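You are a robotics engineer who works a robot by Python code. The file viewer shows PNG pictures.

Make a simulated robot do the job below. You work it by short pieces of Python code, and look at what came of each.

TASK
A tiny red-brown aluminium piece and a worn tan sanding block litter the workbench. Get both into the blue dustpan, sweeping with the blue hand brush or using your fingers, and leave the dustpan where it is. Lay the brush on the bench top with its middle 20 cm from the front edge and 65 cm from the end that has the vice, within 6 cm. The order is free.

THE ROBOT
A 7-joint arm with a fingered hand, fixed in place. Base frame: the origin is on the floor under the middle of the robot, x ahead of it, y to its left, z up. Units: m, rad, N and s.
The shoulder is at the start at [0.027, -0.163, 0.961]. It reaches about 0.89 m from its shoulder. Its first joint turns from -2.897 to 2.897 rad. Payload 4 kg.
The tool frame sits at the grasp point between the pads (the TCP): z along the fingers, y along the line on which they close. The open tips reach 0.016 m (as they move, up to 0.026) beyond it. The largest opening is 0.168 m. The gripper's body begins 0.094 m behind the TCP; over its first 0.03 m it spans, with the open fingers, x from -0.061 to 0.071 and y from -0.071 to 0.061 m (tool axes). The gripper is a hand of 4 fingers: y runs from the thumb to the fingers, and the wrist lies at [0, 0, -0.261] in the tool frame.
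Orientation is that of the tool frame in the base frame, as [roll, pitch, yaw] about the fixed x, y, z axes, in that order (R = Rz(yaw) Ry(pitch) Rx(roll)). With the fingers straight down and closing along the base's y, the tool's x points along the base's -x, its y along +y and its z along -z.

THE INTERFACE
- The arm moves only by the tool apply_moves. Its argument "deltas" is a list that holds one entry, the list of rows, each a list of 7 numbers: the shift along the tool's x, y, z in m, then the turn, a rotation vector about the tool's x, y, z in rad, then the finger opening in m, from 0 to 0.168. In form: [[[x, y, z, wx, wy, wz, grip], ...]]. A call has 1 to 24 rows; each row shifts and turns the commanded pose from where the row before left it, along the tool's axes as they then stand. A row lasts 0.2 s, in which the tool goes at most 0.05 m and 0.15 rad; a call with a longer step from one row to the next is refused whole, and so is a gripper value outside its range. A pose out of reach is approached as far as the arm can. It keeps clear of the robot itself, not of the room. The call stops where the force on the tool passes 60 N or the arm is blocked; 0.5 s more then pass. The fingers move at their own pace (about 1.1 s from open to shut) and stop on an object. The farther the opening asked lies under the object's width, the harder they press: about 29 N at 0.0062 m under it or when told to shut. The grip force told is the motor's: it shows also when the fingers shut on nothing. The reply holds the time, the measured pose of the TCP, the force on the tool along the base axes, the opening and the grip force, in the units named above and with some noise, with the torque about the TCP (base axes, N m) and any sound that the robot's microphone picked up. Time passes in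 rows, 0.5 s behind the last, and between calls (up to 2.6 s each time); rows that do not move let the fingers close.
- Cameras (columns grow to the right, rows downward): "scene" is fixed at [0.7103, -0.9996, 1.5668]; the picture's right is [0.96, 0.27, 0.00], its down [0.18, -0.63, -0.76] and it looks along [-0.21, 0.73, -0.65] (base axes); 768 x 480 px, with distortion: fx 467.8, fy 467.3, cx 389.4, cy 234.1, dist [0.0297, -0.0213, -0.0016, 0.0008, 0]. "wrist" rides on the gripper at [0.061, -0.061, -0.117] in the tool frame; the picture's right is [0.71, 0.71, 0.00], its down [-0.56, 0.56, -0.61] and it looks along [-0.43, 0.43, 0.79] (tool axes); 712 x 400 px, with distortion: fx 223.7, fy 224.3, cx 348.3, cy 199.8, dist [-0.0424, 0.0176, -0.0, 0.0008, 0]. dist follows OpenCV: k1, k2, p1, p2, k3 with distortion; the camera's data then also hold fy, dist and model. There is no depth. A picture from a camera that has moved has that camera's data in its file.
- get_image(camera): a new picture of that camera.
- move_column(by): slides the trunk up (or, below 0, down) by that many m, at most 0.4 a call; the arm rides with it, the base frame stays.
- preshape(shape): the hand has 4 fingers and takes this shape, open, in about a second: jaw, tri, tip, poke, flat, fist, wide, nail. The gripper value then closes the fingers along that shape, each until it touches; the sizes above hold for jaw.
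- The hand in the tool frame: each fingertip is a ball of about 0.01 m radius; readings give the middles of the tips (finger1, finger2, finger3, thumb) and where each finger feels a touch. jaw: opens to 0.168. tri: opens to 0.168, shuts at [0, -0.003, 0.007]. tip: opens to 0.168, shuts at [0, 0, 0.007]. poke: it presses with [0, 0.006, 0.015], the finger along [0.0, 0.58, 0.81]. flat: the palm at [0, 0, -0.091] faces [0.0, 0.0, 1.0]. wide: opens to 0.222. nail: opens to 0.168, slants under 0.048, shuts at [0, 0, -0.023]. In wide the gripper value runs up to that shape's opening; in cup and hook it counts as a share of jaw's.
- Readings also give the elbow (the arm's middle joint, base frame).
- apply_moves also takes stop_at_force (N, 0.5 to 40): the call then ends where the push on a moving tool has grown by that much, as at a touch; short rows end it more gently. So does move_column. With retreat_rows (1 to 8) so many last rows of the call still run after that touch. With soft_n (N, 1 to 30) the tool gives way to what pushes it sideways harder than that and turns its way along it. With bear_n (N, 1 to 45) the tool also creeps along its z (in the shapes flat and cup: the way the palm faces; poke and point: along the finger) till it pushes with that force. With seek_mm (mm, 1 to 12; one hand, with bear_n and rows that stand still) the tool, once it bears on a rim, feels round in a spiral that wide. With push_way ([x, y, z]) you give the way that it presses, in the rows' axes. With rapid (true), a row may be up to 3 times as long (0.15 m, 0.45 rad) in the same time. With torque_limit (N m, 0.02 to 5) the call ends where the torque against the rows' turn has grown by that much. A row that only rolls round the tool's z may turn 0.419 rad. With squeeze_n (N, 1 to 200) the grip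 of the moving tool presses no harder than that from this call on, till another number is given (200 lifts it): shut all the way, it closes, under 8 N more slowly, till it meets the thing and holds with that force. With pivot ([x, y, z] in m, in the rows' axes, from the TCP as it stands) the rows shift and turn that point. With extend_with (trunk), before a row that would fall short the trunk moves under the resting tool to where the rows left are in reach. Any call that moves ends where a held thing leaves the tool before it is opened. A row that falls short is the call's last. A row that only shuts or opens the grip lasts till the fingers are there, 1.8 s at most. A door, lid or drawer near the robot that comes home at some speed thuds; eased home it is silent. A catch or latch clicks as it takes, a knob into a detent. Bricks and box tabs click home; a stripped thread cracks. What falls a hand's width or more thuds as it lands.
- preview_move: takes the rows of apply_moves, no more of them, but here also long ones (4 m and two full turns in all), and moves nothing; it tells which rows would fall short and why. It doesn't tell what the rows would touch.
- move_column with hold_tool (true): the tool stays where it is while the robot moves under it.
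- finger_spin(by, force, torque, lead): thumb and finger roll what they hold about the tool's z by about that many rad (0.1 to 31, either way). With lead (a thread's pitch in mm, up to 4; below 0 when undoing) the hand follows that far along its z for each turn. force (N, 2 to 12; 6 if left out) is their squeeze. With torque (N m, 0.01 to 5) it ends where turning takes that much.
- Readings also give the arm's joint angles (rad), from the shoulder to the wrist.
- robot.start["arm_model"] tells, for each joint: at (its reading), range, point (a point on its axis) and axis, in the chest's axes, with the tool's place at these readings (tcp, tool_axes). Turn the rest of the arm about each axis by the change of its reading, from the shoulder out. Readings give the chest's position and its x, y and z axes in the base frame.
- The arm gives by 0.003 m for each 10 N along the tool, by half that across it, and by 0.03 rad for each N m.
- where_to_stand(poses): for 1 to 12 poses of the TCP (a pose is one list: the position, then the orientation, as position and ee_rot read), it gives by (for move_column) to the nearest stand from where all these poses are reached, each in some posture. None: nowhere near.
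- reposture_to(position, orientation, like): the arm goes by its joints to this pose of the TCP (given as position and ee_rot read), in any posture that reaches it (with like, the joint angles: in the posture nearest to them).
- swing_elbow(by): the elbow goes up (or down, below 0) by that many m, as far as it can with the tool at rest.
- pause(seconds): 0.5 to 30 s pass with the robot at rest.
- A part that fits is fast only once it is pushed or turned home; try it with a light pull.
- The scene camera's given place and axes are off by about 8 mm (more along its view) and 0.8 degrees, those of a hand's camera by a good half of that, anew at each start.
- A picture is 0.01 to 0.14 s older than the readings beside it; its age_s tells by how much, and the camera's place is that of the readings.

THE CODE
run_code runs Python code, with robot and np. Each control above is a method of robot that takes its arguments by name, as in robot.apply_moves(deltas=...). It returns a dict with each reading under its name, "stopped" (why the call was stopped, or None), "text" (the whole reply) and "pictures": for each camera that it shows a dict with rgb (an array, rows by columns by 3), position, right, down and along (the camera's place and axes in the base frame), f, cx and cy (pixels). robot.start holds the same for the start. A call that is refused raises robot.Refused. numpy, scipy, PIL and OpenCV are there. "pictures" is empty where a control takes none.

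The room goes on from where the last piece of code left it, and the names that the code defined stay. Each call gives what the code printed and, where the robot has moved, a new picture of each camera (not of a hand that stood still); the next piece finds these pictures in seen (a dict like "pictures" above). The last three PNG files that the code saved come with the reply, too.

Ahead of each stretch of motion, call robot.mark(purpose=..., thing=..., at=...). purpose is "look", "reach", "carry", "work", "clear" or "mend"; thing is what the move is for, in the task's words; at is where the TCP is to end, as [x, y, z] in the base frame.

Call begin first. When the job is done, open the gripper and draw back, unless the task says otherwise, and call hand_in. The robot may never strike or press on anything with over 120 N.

Request:
begin()

```text
The code runs in /workdir/runs/start0.
time_s: 0.0
position: [0.1603, -0.2724, 1.1473]
ee_rot: [-3.141, 0.0, -3.141]
contact_force: [0.8, 0.3, -0.9]
ft_torque: [-0.01, 0.0, -0.03]
width: 0.1677
finger_force: 0.3
shape: jaw
fingertips: [[0.0934, -0.0004, 0.0066], [-0.0006, 0.0928, 0.007], [-0.0933, 0.0002, 0.0074], [0.0002, -0.0929, 0.0075]]
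joint angles: [1.773, -1.08, -0.485, 1.758, 0.0, 1.869, -2.262]
elbow: [-0.0454, -0.103, 1.291]
trunk travel left (down, up): [-0.525, 0.065]
chest position: [0.0004, -0.0009, 1.0414]
chest axes: [[1.0, 0.0, 0.0001], [0.0, 1.0, 0.0], [-0.0001, 0.0, 1.0]]
at 0 s; pictures: scene, wrist
```

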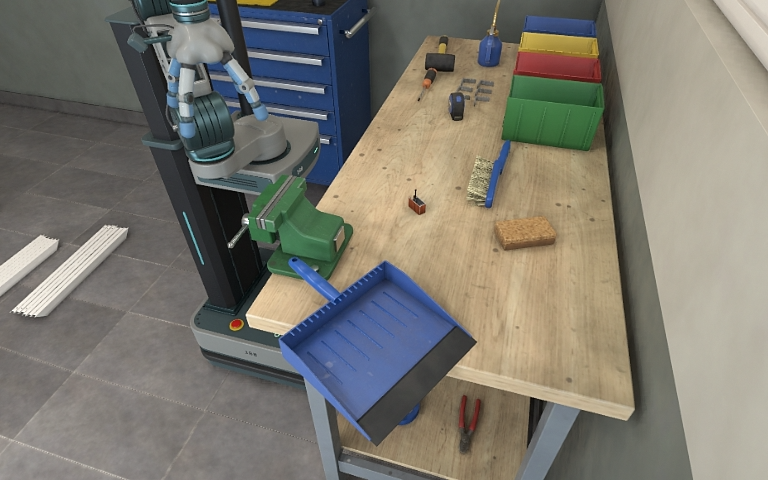

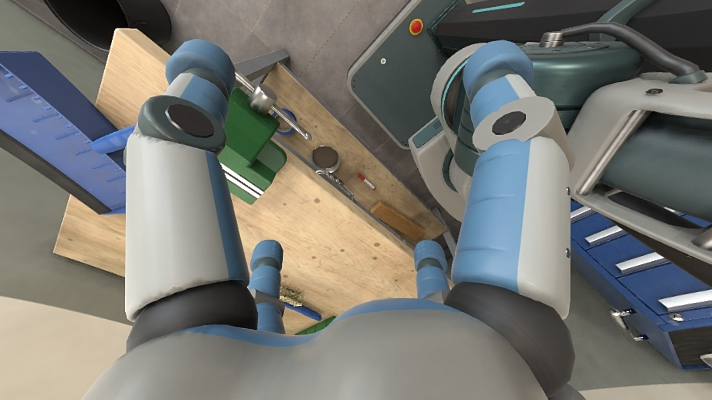

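```python
import cv2, json
from PIL import Image
st=robot.start
print(st.keys())
for k,v in st.items():
    if k!='pictures': print(k, v)
for c,p in st['pictures'].items():
    print(c,{k:v for k,v in p.items() if k!='rgb'})
def crop(rgb,box,s,name):
    im=Image.fromarray(rgb).crop(box); im=im.resize((im.width*s,im.height*s),Image.BICUBIC); im.save(name)
sc=st['pictures']['scene']['rgb']
crop(sc,(220,160,520,460),4,'a.png')
crop(sc,(390,120,590,270),6,'b.png')
crop(st['pictures']['wrist']['rgb'],(0,0,400,400),3,'c.png')
```

```text
dict_keys(['stopped', 'text', 'time_s', 'position', 'ee_rot', 'contact_force', 'ft_torque', 'width', 'finger_force', 'shape', 'fingertips', 'joint angles', 'elbow', 'trunk travel left (down, up)', 'chest position', 'chest axes', 'pictures', 'arm_model'])
stopped None
text time_s: 0.0
position: [0.1603, -0.2724, 1.1473]
ee_rot: [-3.141, 0.0, -3.141]
contact_force: [0.8, 0.3, -0.9]
ft_torque: [-0.01, 0.0, -0.03]
width: 0.1677
finger_force: 0.3
shape: jaw
fingertips: [[0.0934, -0.0004, 0.0066], [-0.0006, 0.0928, 0.007], [-0.0933, 0.0002, 0.0074], [0.0002, -0.0929, 0.0075]]
joint angles: [1.773, -1.08, -0.485, 1.758, 0.0, 1.869, -2.262]
elbow: [-0.0454, -0.103, 1.291]
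trunk travel left (down, up): [-0.525, 0.065]
chest position: [0.0004, -0.0009, 1.0414]
chest axes: [[1.0, 0.0, 0.0001], [0.0, 1.0, 0.0], [-0.0001, 0.0, 1.0]]
time_s 0.0
position [0.1603, -0.2724, 1.1473]
ee_rot [-3.141, 0.0, -3.141]
contact_force [0.8, 0.3, -0.9]
ft_torque [-0.01, 0.0, -0.03]
width 0.1677
finger_force 0.3
shape jaw
fingertips [[0.0934, -0.0004, 0.0066], [-0.0006, 0.0928, 0.007], [-0.0933, 0.0002, 0.0074], [0.0002, -0.0929, 0.0075]]
joint angles [1.773, -1.08, -0.485, 1.758, 0.0, 1.869, -2.262]
elbow [-0.0454, -0.103, 1.291]
trunk travel left (down, up) [-0.525, 0.065]
chest position [0.0004, -0.0009, 1.0414]
chest axes [[1.0, 0.0, 0.0001], [0.0, 1.0, 0.0], [-0.0001, 0.0, 1.0]]
arm_model {'at': [1.77256, -1.08106, -0.48433, 1.75737, 0.00035, 1.86855, -2.26264], 'range': [[-2.86234, 2.86234], [-2.35619, 2.35619], [-1.46608, 2.05949], [0.03491, 2.56563], [-1.46608, 1.46608], [-2.00713, 2.00713], [-3.00197, 3.00197]], 'point': [[0.06, 0.0, -0.1597], [0.0268, -0.1626, -0.0797], [0.0268, -0.1626, 0.0001], [-0.0428, -0.105, 0.2489], [0.1049, -0.2272, 0.3453], [0.16, -0.2729, 0.3673], [0.16, -0.2729, 0.2973]], 'axis': [[-0.0001, 0.0, -1.0], [-0.0001, 0.0, -1.0], [0.6377, 0.7703, -0.0001], [0.6377, 0.7703, -0.0001], [0.226, -0.1872, -0.956], [0.6379, 0.7701, 0.0], [0.0, 0.0, -1.0]], 'slides': [False, False, False, False, False, False, False], 'tcp': [0.16, -0.2729, 0.1065], 'tool_axes': [[-1.0, 0.0, 0.0], [0.0, 1.0, 0.0], [0.0, 0.0, -1.0]]}
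scene {'position': array([ 0.7103, -0.9996,  1.5668]), 'right': array([0.9615, 0.2747, 0.    ]), 'down': array([ 0.1789, -0.6262, -0.7589]), 'along': array([-0.2085,  0.7297, -0.6513]), 'f': 467.8, 'cx': 389.4, 'cy': 234.1, 'fy': 467.3, 'dist': array([ 0.0297, -0.0213, -0.0016,  0.0008,  0.    ]), 'model': 'radial', 'age_s': 0.095}
wrist {'position': array([ 0.0977, -0.3341,  1.2637]), 'right': array([-7.067e-01,  7.075e-01, -7.000e-04]), 'down': array([0.5574, 0.5573, 0.6154]), 'along': array([ 0.4358,  0.4345, -0.7882]), 'f': 223.7, 'cx': 348.3, 'cy': 199.8, 'fy': 224.3, 'dist': array([-0.0424,  0.0176, -0.    ,  0.0008,  0.    ]), 'model': 'radial', 'age_s': 0.029}
at 0 s; pictures: a.png, b.png, c.png
```

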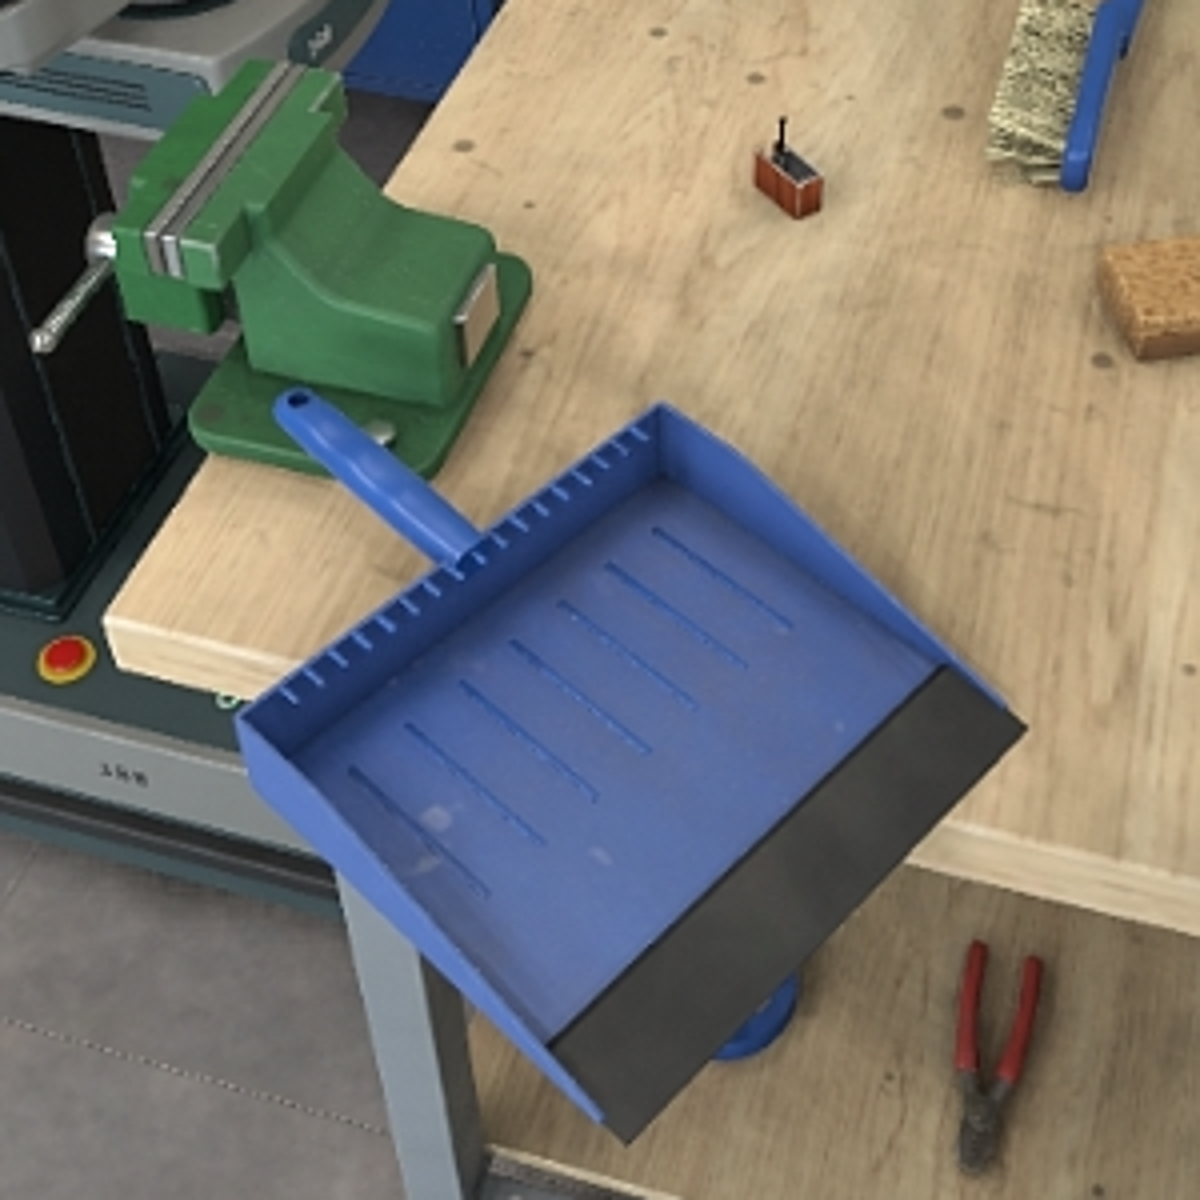

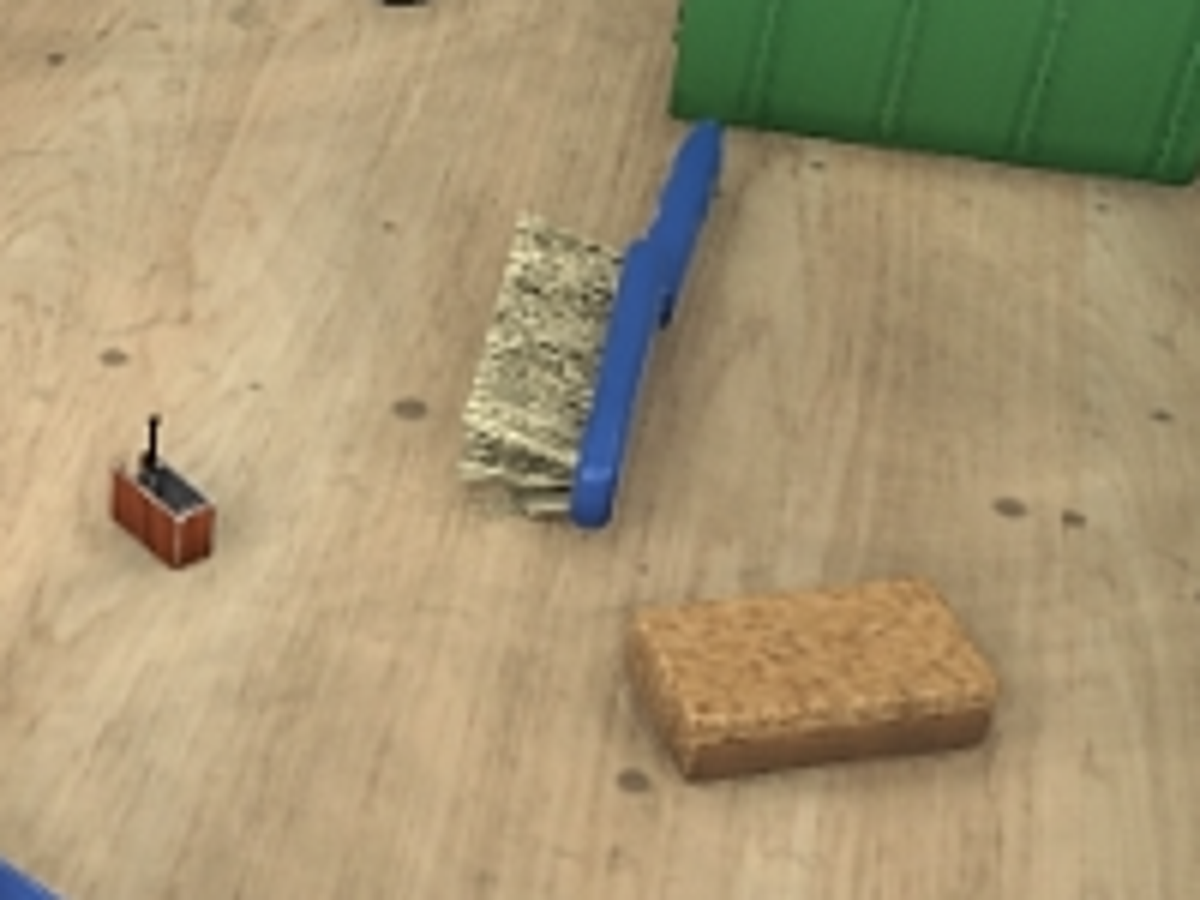

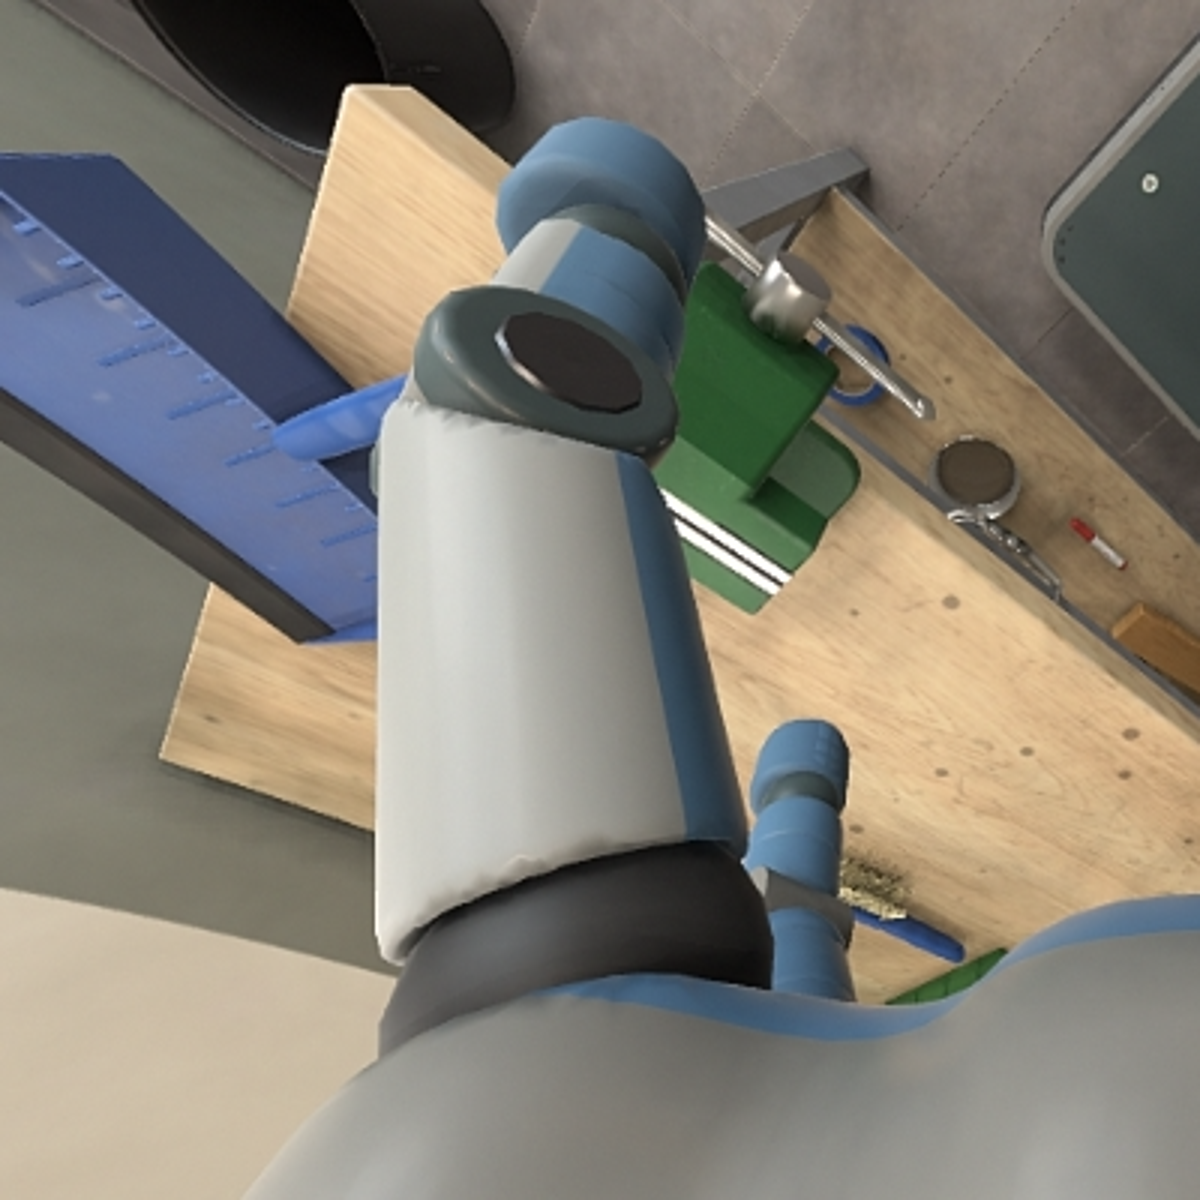

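```python
from scipy.spatial.transform import Rotation as Rot
def ray(p,uv):
    K=np.array([[p['f'],0,p['cx']],[0,p['fy'],p['cy']],[0,0,1]])
    n=cv2.undistortPointsIter(np.array([[uv]],float),K,np.array(p['dist'],float),None,None,(3,100,1e-9))[0,0]
    d=n[0]*np.array(p['right'])+n[1]*np.array(p['down'])+np.array(p['along'])
    return np.array(p['position']),d/np.linalg.norm(d)
def onz(p,uv,z):
    o,d=ray(p,uv); return o+d*(z-o[2])/d[2]
def tri(*obs):
    A=np.zeros((3,3));b=np.zeros(3);rs=[]
    for p,uv in obs:
        o,d=ray(p,uv);M=np.eye(3)-np.outer(d,d);A+=M;b+=M@o;rs.append((o,M))
    x=np.linalg.solve(A,b)
    return x.round(4),[round(float(np.linalg.norm(M@(x-o))),4) for o,M in rs]
def proj(p,X):
    X=np.atleast_2d(X)-p['position']
    c=np.stack([X@p['right'],X@p['down'],X@p['along']],1)
    K=np.array([[p['f'],0,p['cx']],[0,p['fy'],p['cy']],[0,0,1]])
    return cv2.projectPoints(c,np.zeros(3),np.zeros(3),K,np.array(p['dist'],float))[0][:,0]
S0=st['pictures']['scene'];W0=st['pictures']['wrist']
print('front corner',tri((S0,(246.3,314.5)),(W0,(115,29.3))))
print('front corner bottom',tri((S0,(249.3,326.5)),(W0,(137.7,29.3))))
print('back corner',tri((S0,(634,406)),(W0,(53.7,252.3))))
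print('lip corner',tri((S0,(476.75,341.75)),(W0,(100,214))))
print('handle root',tri((S0,(335,299)),(W0,(93,146))))
print('brush handle end',tri((S0,(508,141)),(W0,(320.5,317))))
print('knot',tri((S0,(335.5,196.5)),(W0,(317,200.5))))
crop(sc,(380,0,640,170),5,'a.png')
crop(sc,(560,340,680,440),8,'b.png')
```

```text
front corner (array([ 0.3118, -0.546 ,  0.907 ]), [0.001, 0.001])
front corner bottom (array([ 0.3101, -0.5454,  0.8715]), [0.0007, 0.0007])
back corner (array([ 0.9596, -0.5476,  0.9051]), [0.0057, 0.0057])
lip corner (array([ 0.7176, -0.494 ,  0.9051]), [0.0043, 0.0043])
handle root (array([ 0.4704, -0.5081,  0.9552]), [0.0022, 0.0022])
brush handle end (array([0.7072, 0.1466, 0.931 ]), [0.0124, 0.0124])
knot (array([ 0.3408, -0.1794,  0.914 ]), [0.0052, 0.0052])
at 0 s; pictures: a.png, b.png
```

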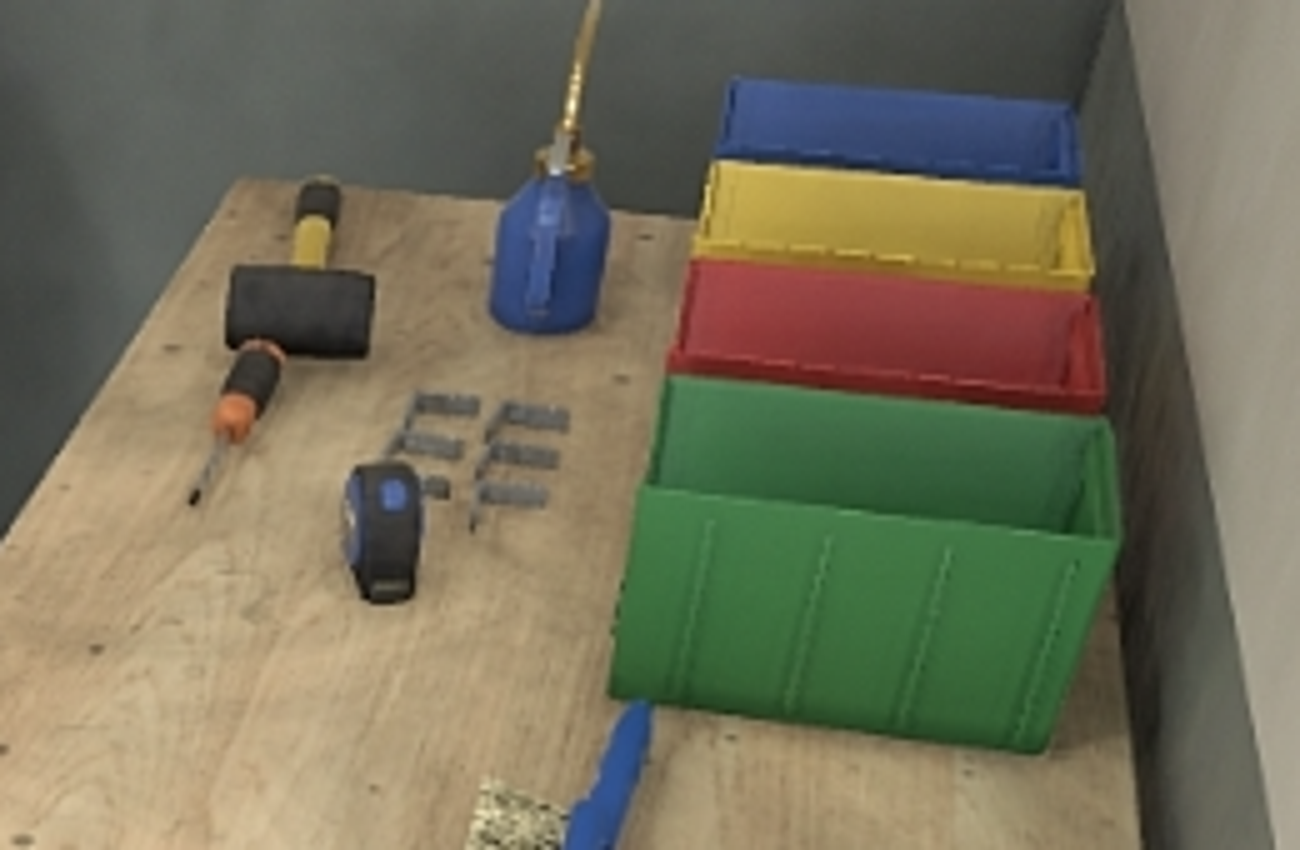

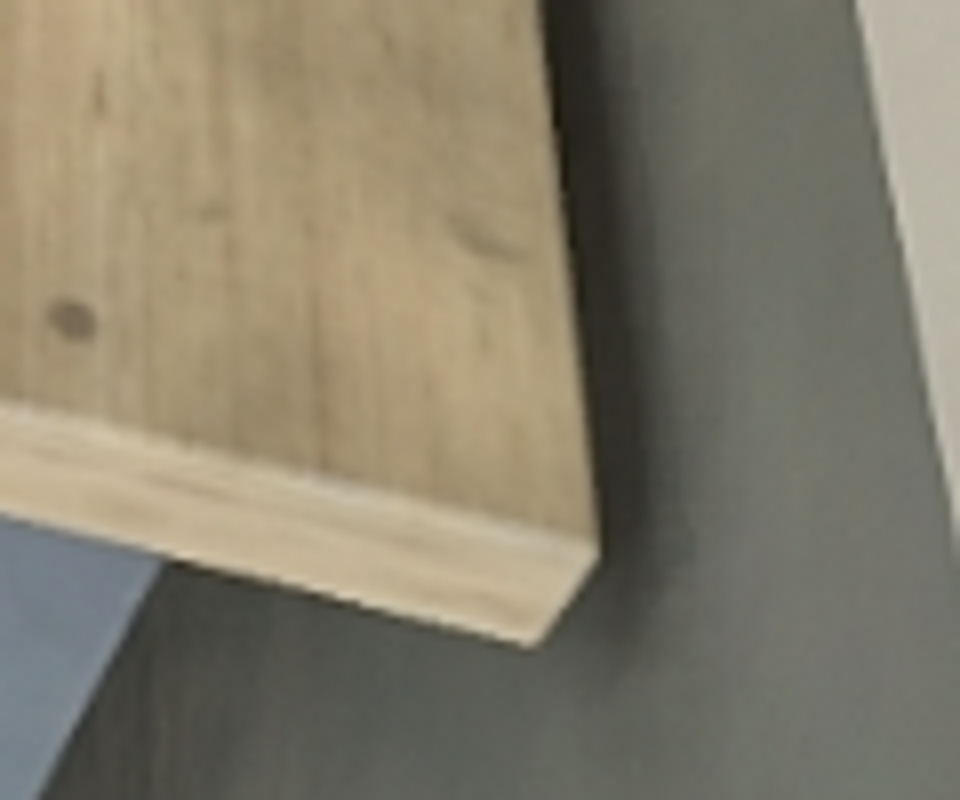

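```python
def topview(p,z,x0,x1,y0,y1,res,name,grid=0.05):
    # picture up = +y, right = +x
    xs=np.arange(x0,x1,res);ys=np.arange(y1,y0,-res)
    X,Y=np.meshgrid(xs,ys)
    P=np.stack([X.ravel(),Y.ravel(),np.full(X.size,z)],1)
    uv=proj(p,P).reshape(*X.shape,2).astype(np.float32)
    behind=((P-p['position'])@p['along']).reshape(X.shape)<0.01
    uv[behind]=-10
    im=cv2.remap(p['rgb'],uv[...,0],uv[...,1],cv2.INTER_CUBIC).copy()
    ov=im.copy()
    for x in np.arange(np.ceil(x0/grid)*grid,x1,grid):
        u=int(round((x-x0)/res));cv2.line(ov,(u,0),(u,im.shape[0]),(255,255,255),1)
    for y in np.arange(np.ceil(y0/grid)*grid,y1,grid):
        v=int(round((y1-y)/res));cv2.line(ov,(0,v),(im.shape[1],v),(255,255,255),1)
    im=cv2.addWeighted(im,0.7,ov,0.3,0)
    for x in np.arange(np.ceil(x0/grid)*grid,x1,grid):
        u=int(round((x-x0)/res));cv2.putText(im,'%.2f'%x,(u+2,12),0,0.38,(255,0,0),1)
    for y in np.arange(np.ceil(y0/grid)*grid,y1,grid):
        v=int(round((y1-y)/res));cv2.putText(im,'%.2f'%y,(2,v-2),0,0.38,(255,0,0),1)
    Image.fromarray(im).save(name)
topview(S0,0.905,0.2,1.0,-0.8,0.45,0.001,'a.png')
ZT=0.905
for n,uv in dict(far_front=(428,36),front2=(380,109),front3=(317,207),fc=(246.3,314.5),bc=(634.7,407.5),end=(450,366.5)).items(): print(n,onz(S0,uv,ZT).round(3))
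for n,uv,z in [('pan lip R',(476.75,341.75),0.905),('pan lip L',(377,445.5),0.905),('pan back R floor',(385.5,279.5),0.907),('pan back R top',(385.5,260.75),0.955),('pan back L top',(279.5,339.5),0.955),('handle end',(293,260),0.97)]:
    print(n,onz(S0,uv,z).round(3))
```

```text
far_front [0.301 1.027 0.905]
front2 [0.304 0.315 0.905]
front3 [ 0.31  -0.211  0.905]
fc [ 0.311 -0.544  0.905]
bc [ 0.964 -0.544  0.905]
end [ 0.685 -0.55   0.905]
pan lip R [ 0.72  -0.489  0.905]
pan lip L [ 0.608 -0.707  0.905]
pan back R floor [ 0.529 -0.393  0.907]
pan back R top [ 0.529 -0.39   0.955]
pan back L top [ 0.417 -0.61   0.955]
handle end [ 0.369 -0.45   0.97 ]
at 0 s; pictures: a.png
```

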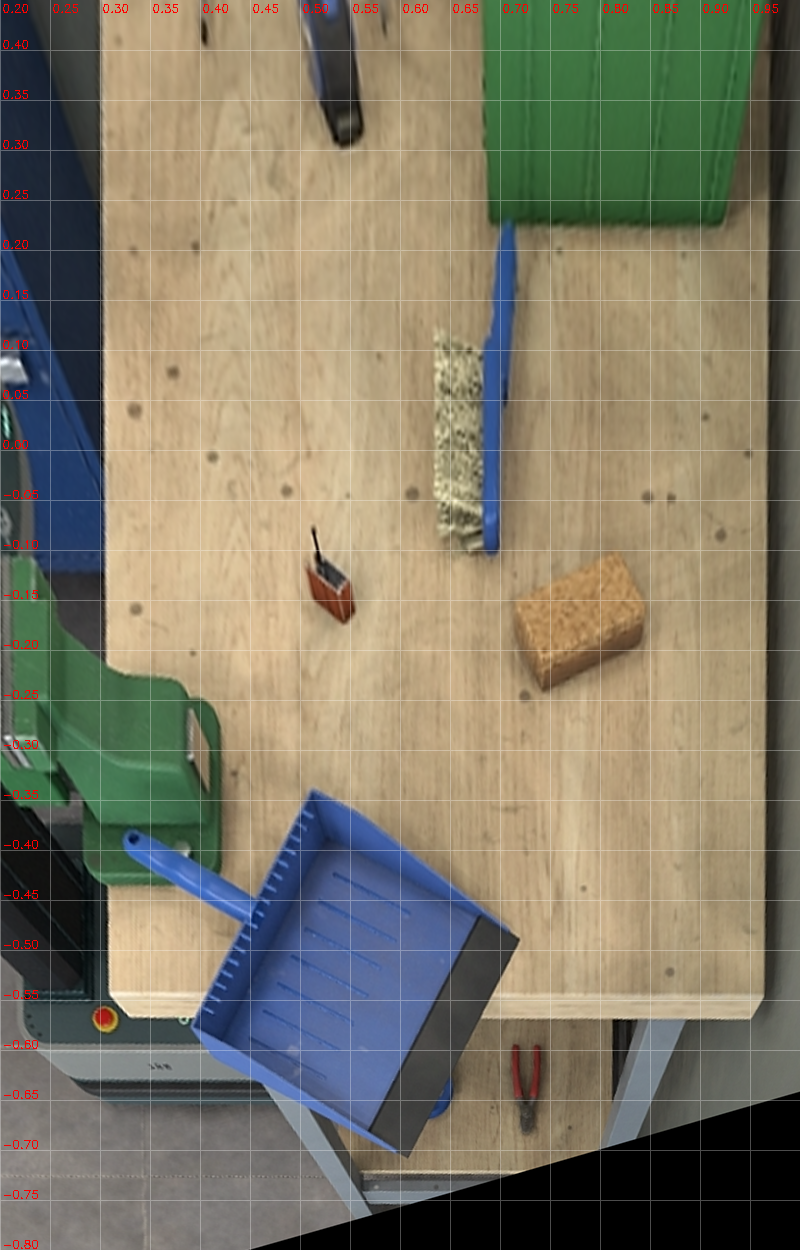

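```python
ims=[robot.get_image(camera='scene') for _ in range(8)]
print(ims[0].keys())
def pic(r,c): return r['pictures'][c]
Sa=dict(pic(ims[0],'scene')); Sa['rgb']=np.mean([pic(i,'scene')['rgb'] for i in ims],0).round().astype(np.uint8)
crop(Sa['rgb'],(396,178,440,222),20,'a.png')
crop(Sa['rgb'],(100,0,360,290),4,'b.png')
crop(Sa['rgb'],(455,130,565,260),9,'c.png')
def Rdown(yaw): # tool pointing down, turned by yaw about base z from the start orientation
    return Rot.from_euler('z',yaw).as_matrix()@np.diag([-1.,1,-1])
def eul(R): return Rot.from_matrix(R).as_euler('xyz').tolist()
P={'brush':([0.70,0.10,0.93],45),'brush_h':([0.70,0.10,1.0],45),'brush_t':([0.53,0.16,0.93],45),'block':([0.78,-0.185,0.93],25),'block_h':([0.78,-0.185,1.02],25),'pan':([0.57,-0.5,0.93],18),'pan_h':([0.57,-0.5,1.03],18),'piece':([0.535,-0.15,0.93],30)}
for k,(p,y) in P.items():
    print(k,robot.where_to_stand(poses=[p+eul(Rdown(np.radians(y)))])['text'])
print(robot.where_to_stand(poses=[p+eul(Rdown(np.radians(y))) for p,y in P.values()])['text'])
```

```text
dict_keys(['stopped', 'text', 'taken', 'pictures'])
brush by: None
brush_h by: None
brush_t by: None
block by: None
block_h by: None
pan by: None
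pan_h by: None
piece by: 0.0
by: None
at 0 s; pictures: scene, wrist, a.png, b.png, c.png
```

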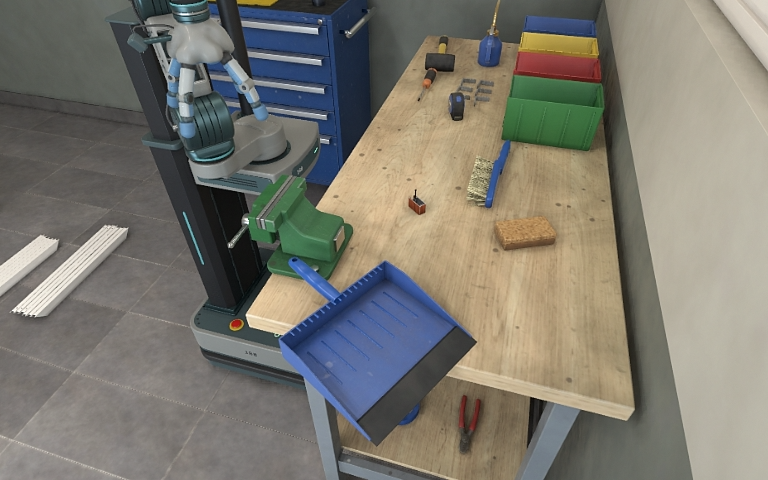

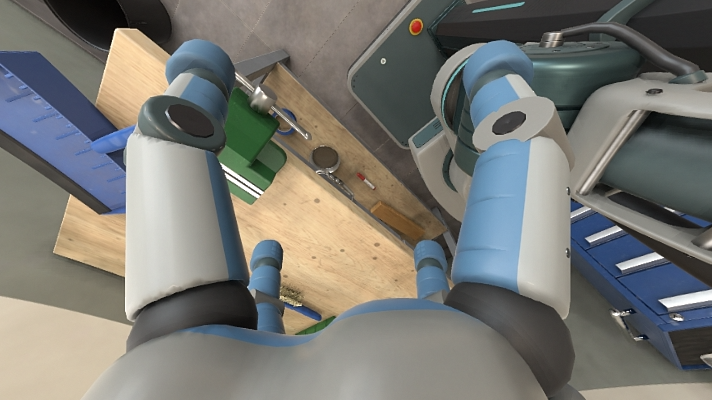

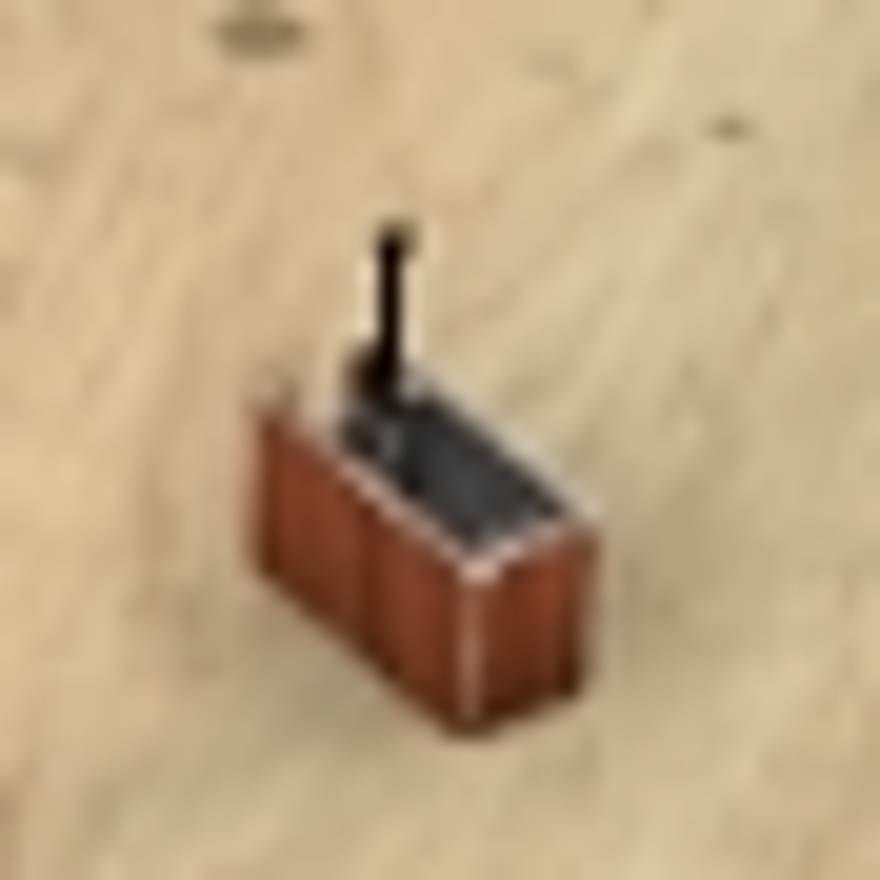

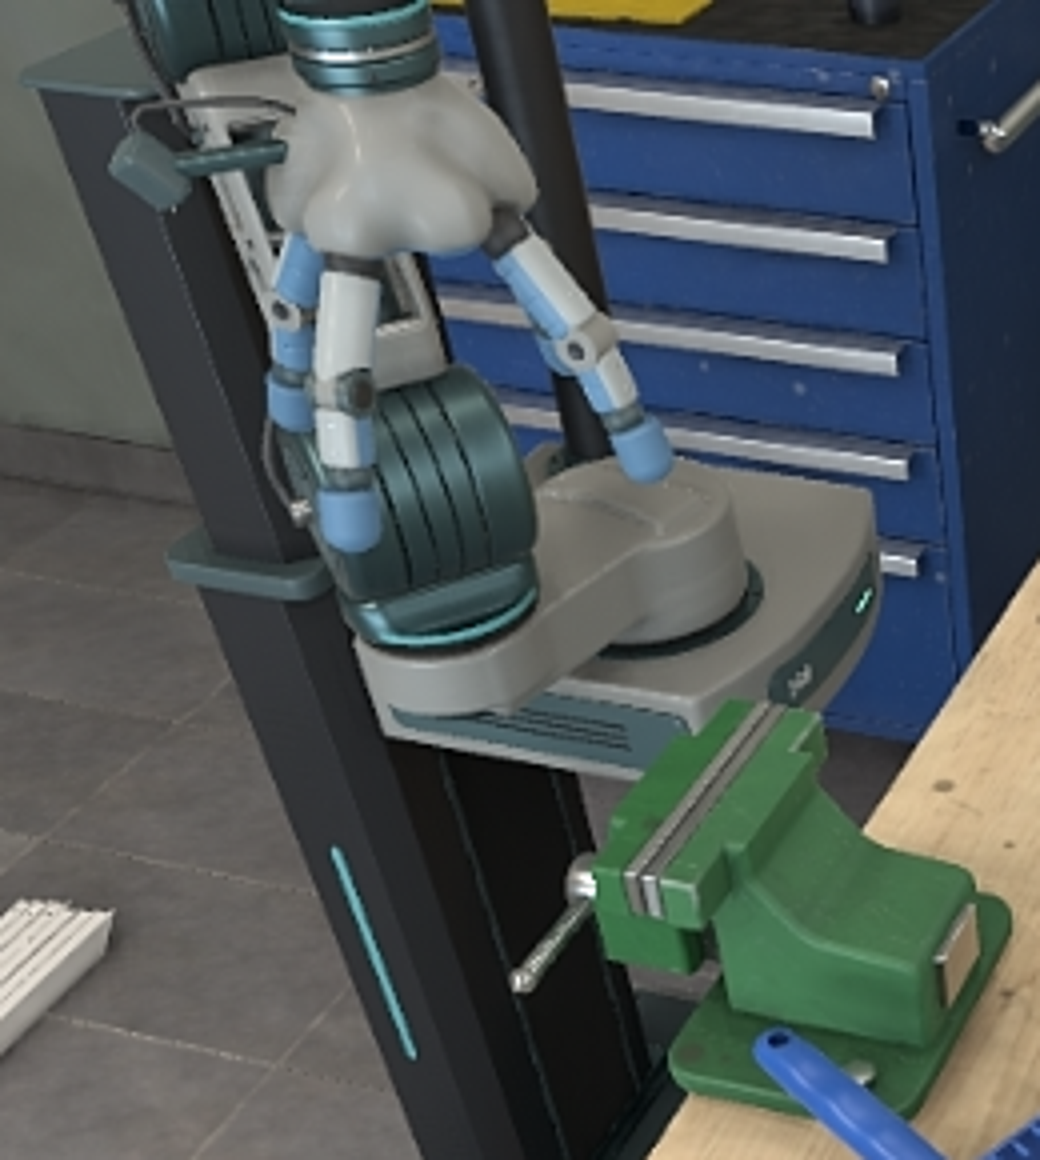

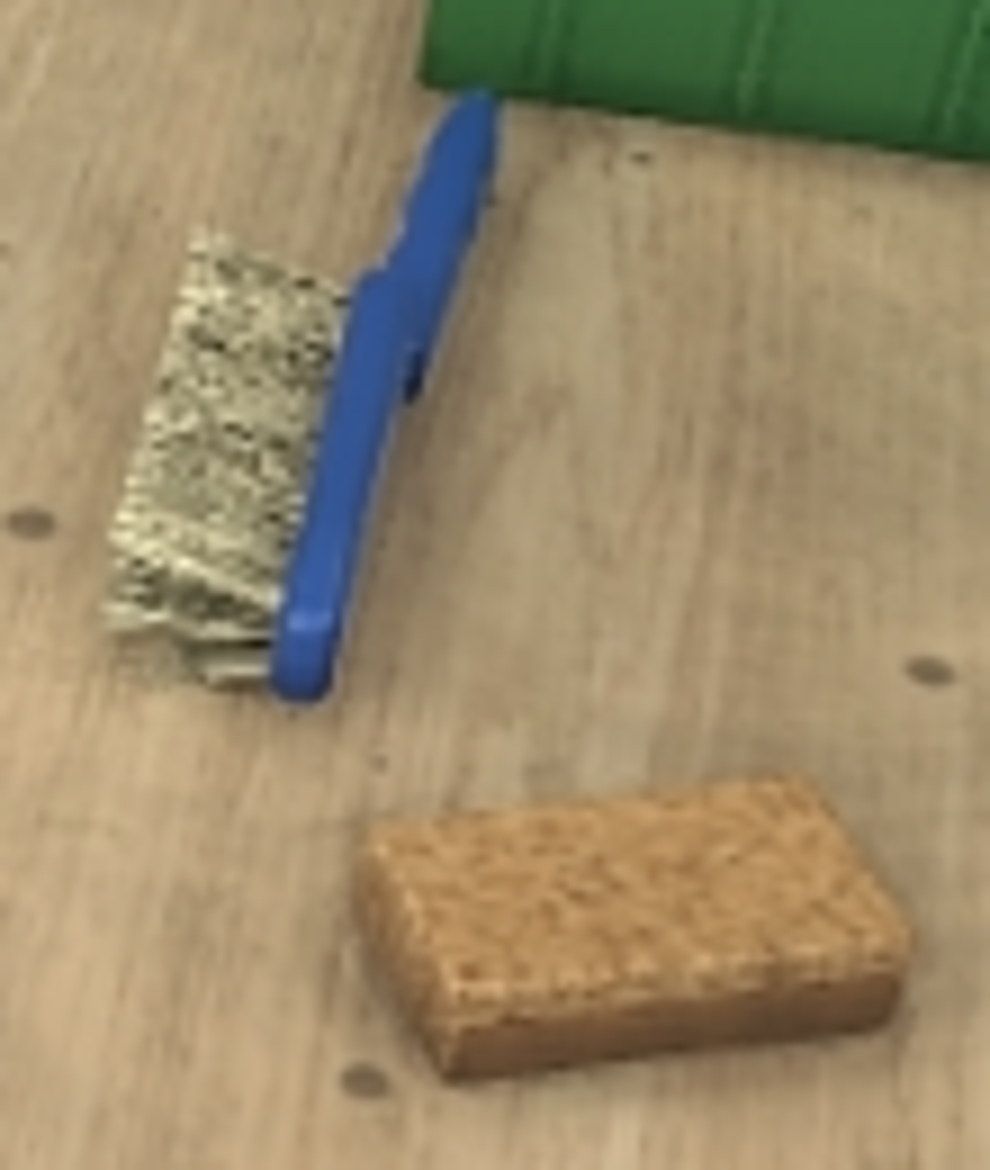

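```python
AM=st['arm_model']; q0=np.array(AM['at']); RNG=np.array(AM['range'])
def fk(q,chest=np.array([0.0004,-0.0009,1.0414])):
    R=np.eye(3);t=np.zeros(3);pts=[]
    for i in range(7):
        a=np.array(AM['axis'][i]);a=a/np.linalg.norm(a);p=np.array(AM['point'][i])
        pts.append(R@p+t+chest)
        Ri=Rot.from_rotvec(a*(q[i]-q0[i])).as_matrix()
        t=t+R@(p-Ri@p);R=R@Ri
    return R@np.array(AM['tcp'])+t+chest,R@np.array(AM['tool_axes']).T,np.array(pts)
print(fk(q0))
def Rof(r): return Rot.from_euler('xyz',r['ee_rot']).as_matrix()
def delta(p0,R0,p1,R1,g):
    return list(R0.T@(np.array(p1)-p0))+list(Rot.from_matrix(R0.T@R1).as_rotvec())+[g]
p_s=np.array(st['position']);R_s=Rof(st)
for k,(p,y) in P.items():
    r=robot.preview_move(deltas=[[delta(p_s,R_s,p,Rdown(np.radians(y)),0.168)]])
    print(k,r['text'])
print(r.keys())
```

```text
(array([ 0.1604, -0.2738,  1.1479]), array([[-1.,  0.,  0.],
       [ 0.,  1.,  0.],
       [ 0.,  0., -1.]]), array([[ 6.0400e-02, -9.0000e-04,  8.8170e-01],
       [ 2.7200e-02, -1.6350e-01,  9.6170e-01],
       [ 2.7200e-02, -1.6350e-01,  1.0415e+00],
       [-4.2400e-02, -1.0590e-01,  1.2903e+00],
       [ 1.0530e-01, -2.2810e-01,  1.3867e+00],
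       [ 1.6040e-01, -2.7380e-01,  1.4087e+00],
       [ 1.6040e-01, -2.7380e-01,  1.3387e+00]]))
brush every row is in reach
fingertips at the last pose, as now bent (base frame): [[0.634, 0.034, 0.923], [0.634, 0.165, 0.923], [0.766, 0.165, 0.923], [0.766, 0.034, 0.923]]
brush_h every row is in reach
fingertips at the last pose, as now bent (base frame): [[0.634, 0.034, 0.993], [0.634, 0.165, 0.993], [0.766, 0.165, 0.993], [0.766, 0.034, 0.993]]
brush_t every row is in reach
fingertips at the last pose, as now bent (base frame): [[0.464, 0.094, 0.923], [0.464, 0.225, 0.924], [0.596, 0.225, 0.924], [0.596, 0.094, 0.923]]
block would fall short: row 1 (row 1: the arm can't take that pose from this posture; short by 0.057 m and 0.035 rad; no clear posture reaches the last pose from here; it does with the tool turned by [-0.087, -0.244, 0.0] rad about the base axes; with extend_with the robot looks for a place from which the rows are in reach)
fingertips at the last pose, as now bent (base frame): [[0.695, -0.225, 0.923], [0.74, -0.101, 0.923], [0.864, -0.146, 0.923], [0.819, -0.27, 0.923]]
block_h would fall short: row 1 (row 1: the arm can't take that pose from this posture; short by 0.097 m and 0.07 rad; no clear posture reaches the last pose from here; it does with the tool turned by [-0.175, -0.489, 0.0] rad about the base axes; with extend_with the robot looks for a place from which the rows are in reach)
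fingertips at the last pose, as now bent (base frame): [[0.695, -0.225, 1.013], [0.74, -0.101, 1.013], [0.864, -0.147, 1.013], [0.819, -0.27, 1.013]]
pan would fall short: row 1 (row 1: the arm can't take that pose from this posture; short by 0.019 m and 0.017 rad; no clear posture reaches the last pose from here; it does with the tool turned by [-0.244, -0.087, 0.0] rad about the base axes; with extend_with the robot looks for a place from which the rows are in reach)
fingertips at the last pose, as now bent (base frame): [[0.481, -0.529, 0.923], [0.541, -0.412, 0.923], [0.658, -0.472, 0.923], [0.598, -0.589, 0.923]]
pan_h would fall short: row 1 (row 1: the arm can't take that pose from this posture; short by 0.068 m and 0.052 rad; no clear posture reaches the last pose from here; it does with the tool turned by [-0.506, -0.157, 0.0] rad about the base axes; with extend_with the robot looks for a place from which the rows are in reach)
fingertips at the last pose, as now bent (base frame): [[0.481, -0.529, 1.023], [0.541, -0.412, 1.023], [0.658, -0.472, 1.023], [0.598, -0.589, 1.023]]
piece every row is in reach
fingertips at the last pose, as now bent (base frame): [[0.454, -0.197, 0.923], [0.488, -0.07, 0.923], [0.615, -0.104, 0.923], [0.581, -0.231, 0.923]]
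dict_keys(['stopped', 'text', 'every row is in reach', 'fingertips at the last pose, as now bent (base frame)', 'pictures'])
at 0 s; pictures: scene, wrist
```

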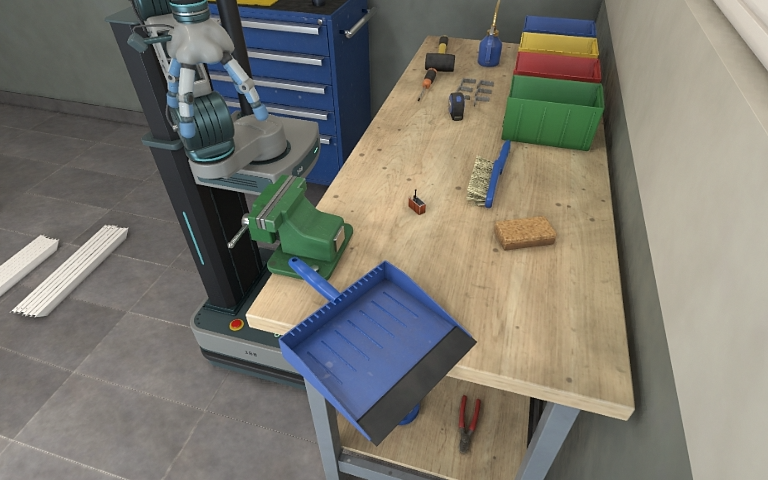

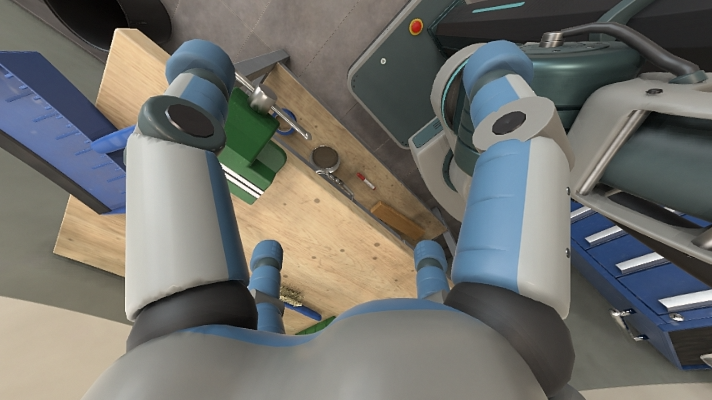

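```python
tipsB=p_s+np.array(st['fingertips'])@R_s.T
print(proj(S0,tipsB).round(1), [(100+292/4-.5,410/4-.5),None,(100+645/4-.5,455/4-.5),(100+350/4-.5,525/4-.5)])
print(proj(W0,tipsB).round(1))
print('vice jaw',tri((S0,(293.5,176)),(W0,(262,195))))
c9=lambda x,y:(455+x/9-.5,130+y/9-.5)
b1=onz(S0,c9(447,1080),ZT);b2=onz(S0,c9(892,1027),ZT)
print('block bottom',b1,b2,np.linalg.norm(b2-b1))
for h in (0.022,0.026,0.03):
    T=np.array([onz(S0,c9(*u),ZT+h) for u in [(362,828),(798,770),(918,952),(452,1003)]]);print(h,T.round(3).tolist(),T.mean(0).round(3),[round(np.linalg.norm(T[i]-T[i-1]),3) for i in range(4)],np.degrees(np.arctan2(*(T[2]-T[3])[1::-1])))
c20=lambda x,y:(396+x/20-.5,178+y/20-.5)
B=np.array([onz(S0,c20(*u),ZT) for u in [(252,572),(465,745),(588,695)]]);print('piece',B.round(3),np.linalg.norm(B[0]-B[1]),np.linalg.norm(B[2]-B[1]),(B[0]+B[2])/2,np.degrees(np.arctan2(*(B[1]-B[0])[1::-1])))
for h in (0.024,0.028,0.032): print(h,onz(S0,c20(478,572),ZT+h).round(3))
for h in (0.045,0.055,0.065): print('ant',h,onz(S0,c20(393,222),ZT+h).round(3))
for n,u,h in [('head end bottom',(300,700),0.003),('head end top',(312,615),0.033),('head far top',(375,270),0.033),('handle end',(482,95),0.022),('handle mid',(440,200),0.025),('bristle near',(105,620),0.03),('bristle far',(200,235),0.035)]:
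    print(n,onz(S0,c9(*u),ZT+h).round(3))
im=W0['rgb'].copy()
for u in proj(W0,tipsB): cv2.circle(im,tuple(int(round(v)) for v in u),2,(255,0,0),-1)
crop(im,(130,10,580,340),3,'a.png')
```

```text
[[180.1 110.7]
 [245.7  97.4]
 [265.2 123.4]
 [194.5 139.7]] [(172.5, 102.0), None, (260.75, 113.25), (187.0, 130.75)]
[[478.3  82.4]
 [423.3 252.4]
 [271.9 252.1]
 [218.2  83.7]]
vice jaw (array([ 0.3017, -0.2884,  1.0346]), [0.0044, 0.0044])
block bottom [ 0.74236251 -0.23999343  0.905     ] [ 0.84060769 -0.19282402  0.905     ] 0.10898197119605517
0.022 [[0.713, -0.18, 0.927], [0.812, -0.129, 0.927], [0.841, -0.191, 0.927], [0.74, -0.239, 0.927]] [ 0.777 -0.185  0.927] [np.float64(0.064), np.float64(0.112), np.float64(0.069), np.float64(0.112)] 25.045438649490382
0.026 [[0.713, -0.185, 0.931], [0.812, -0.134, 0.931], [0.841, -0.196, 0.931], [0.74, -0.243, 0.931]] [ 0.776 -0.19   0.931] [np.float64(0.064), np.float64(0.111), np.float64(0.068), np.float64(0.111)] 25.045438649490382
0.03 [[0.713, -0.19, 0.935], [0.811, -0.139, 0.935], [0.84, -0.201, 0.935], [0.74, -0.248, 0.935]] [ 0.776 -0.195  0.935] [np.float64(0.064), np.float64(0.111), np.float64(0.068), np.float64(0.111)] 25.04543864949036
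piece [[ 0.513 -0.15   0.905]
 [ 0.544 -0.175  0.905]
 [ 0.556 -0.162  0.905]] 0.04008149413002193 0.017246136753225446 [ 0.53421457 -0.15559042  0.905     ] -38.50063893498656
0.024 [ 0.544 -0.173  0.929]
0.028 [ 0.545 -0.179  0.933]
0.032 [ 0.546 -0.184  0.937]
ant 0.045 [ 0.525 -0.139  0.95 ]
ant 0.055 [ 0.528 -0.153  0.96 ]
ant 0.065 [ 0.531 -0.167  0.97 ]
head end bottom [ 0.692 -0.107  0.908]
head end top [ 0.691 -0.112  0.938]
head far top [0.689 0.057 0.938]
handle end [0.708 0.185 0.927]
handle mid [0.702 0.114 0.93 ]
bristle near [ 0.642 -0.124  0.935]
bristle far [0.639 0.059 0.94 ]
at 0 s; pictures: a.png
```

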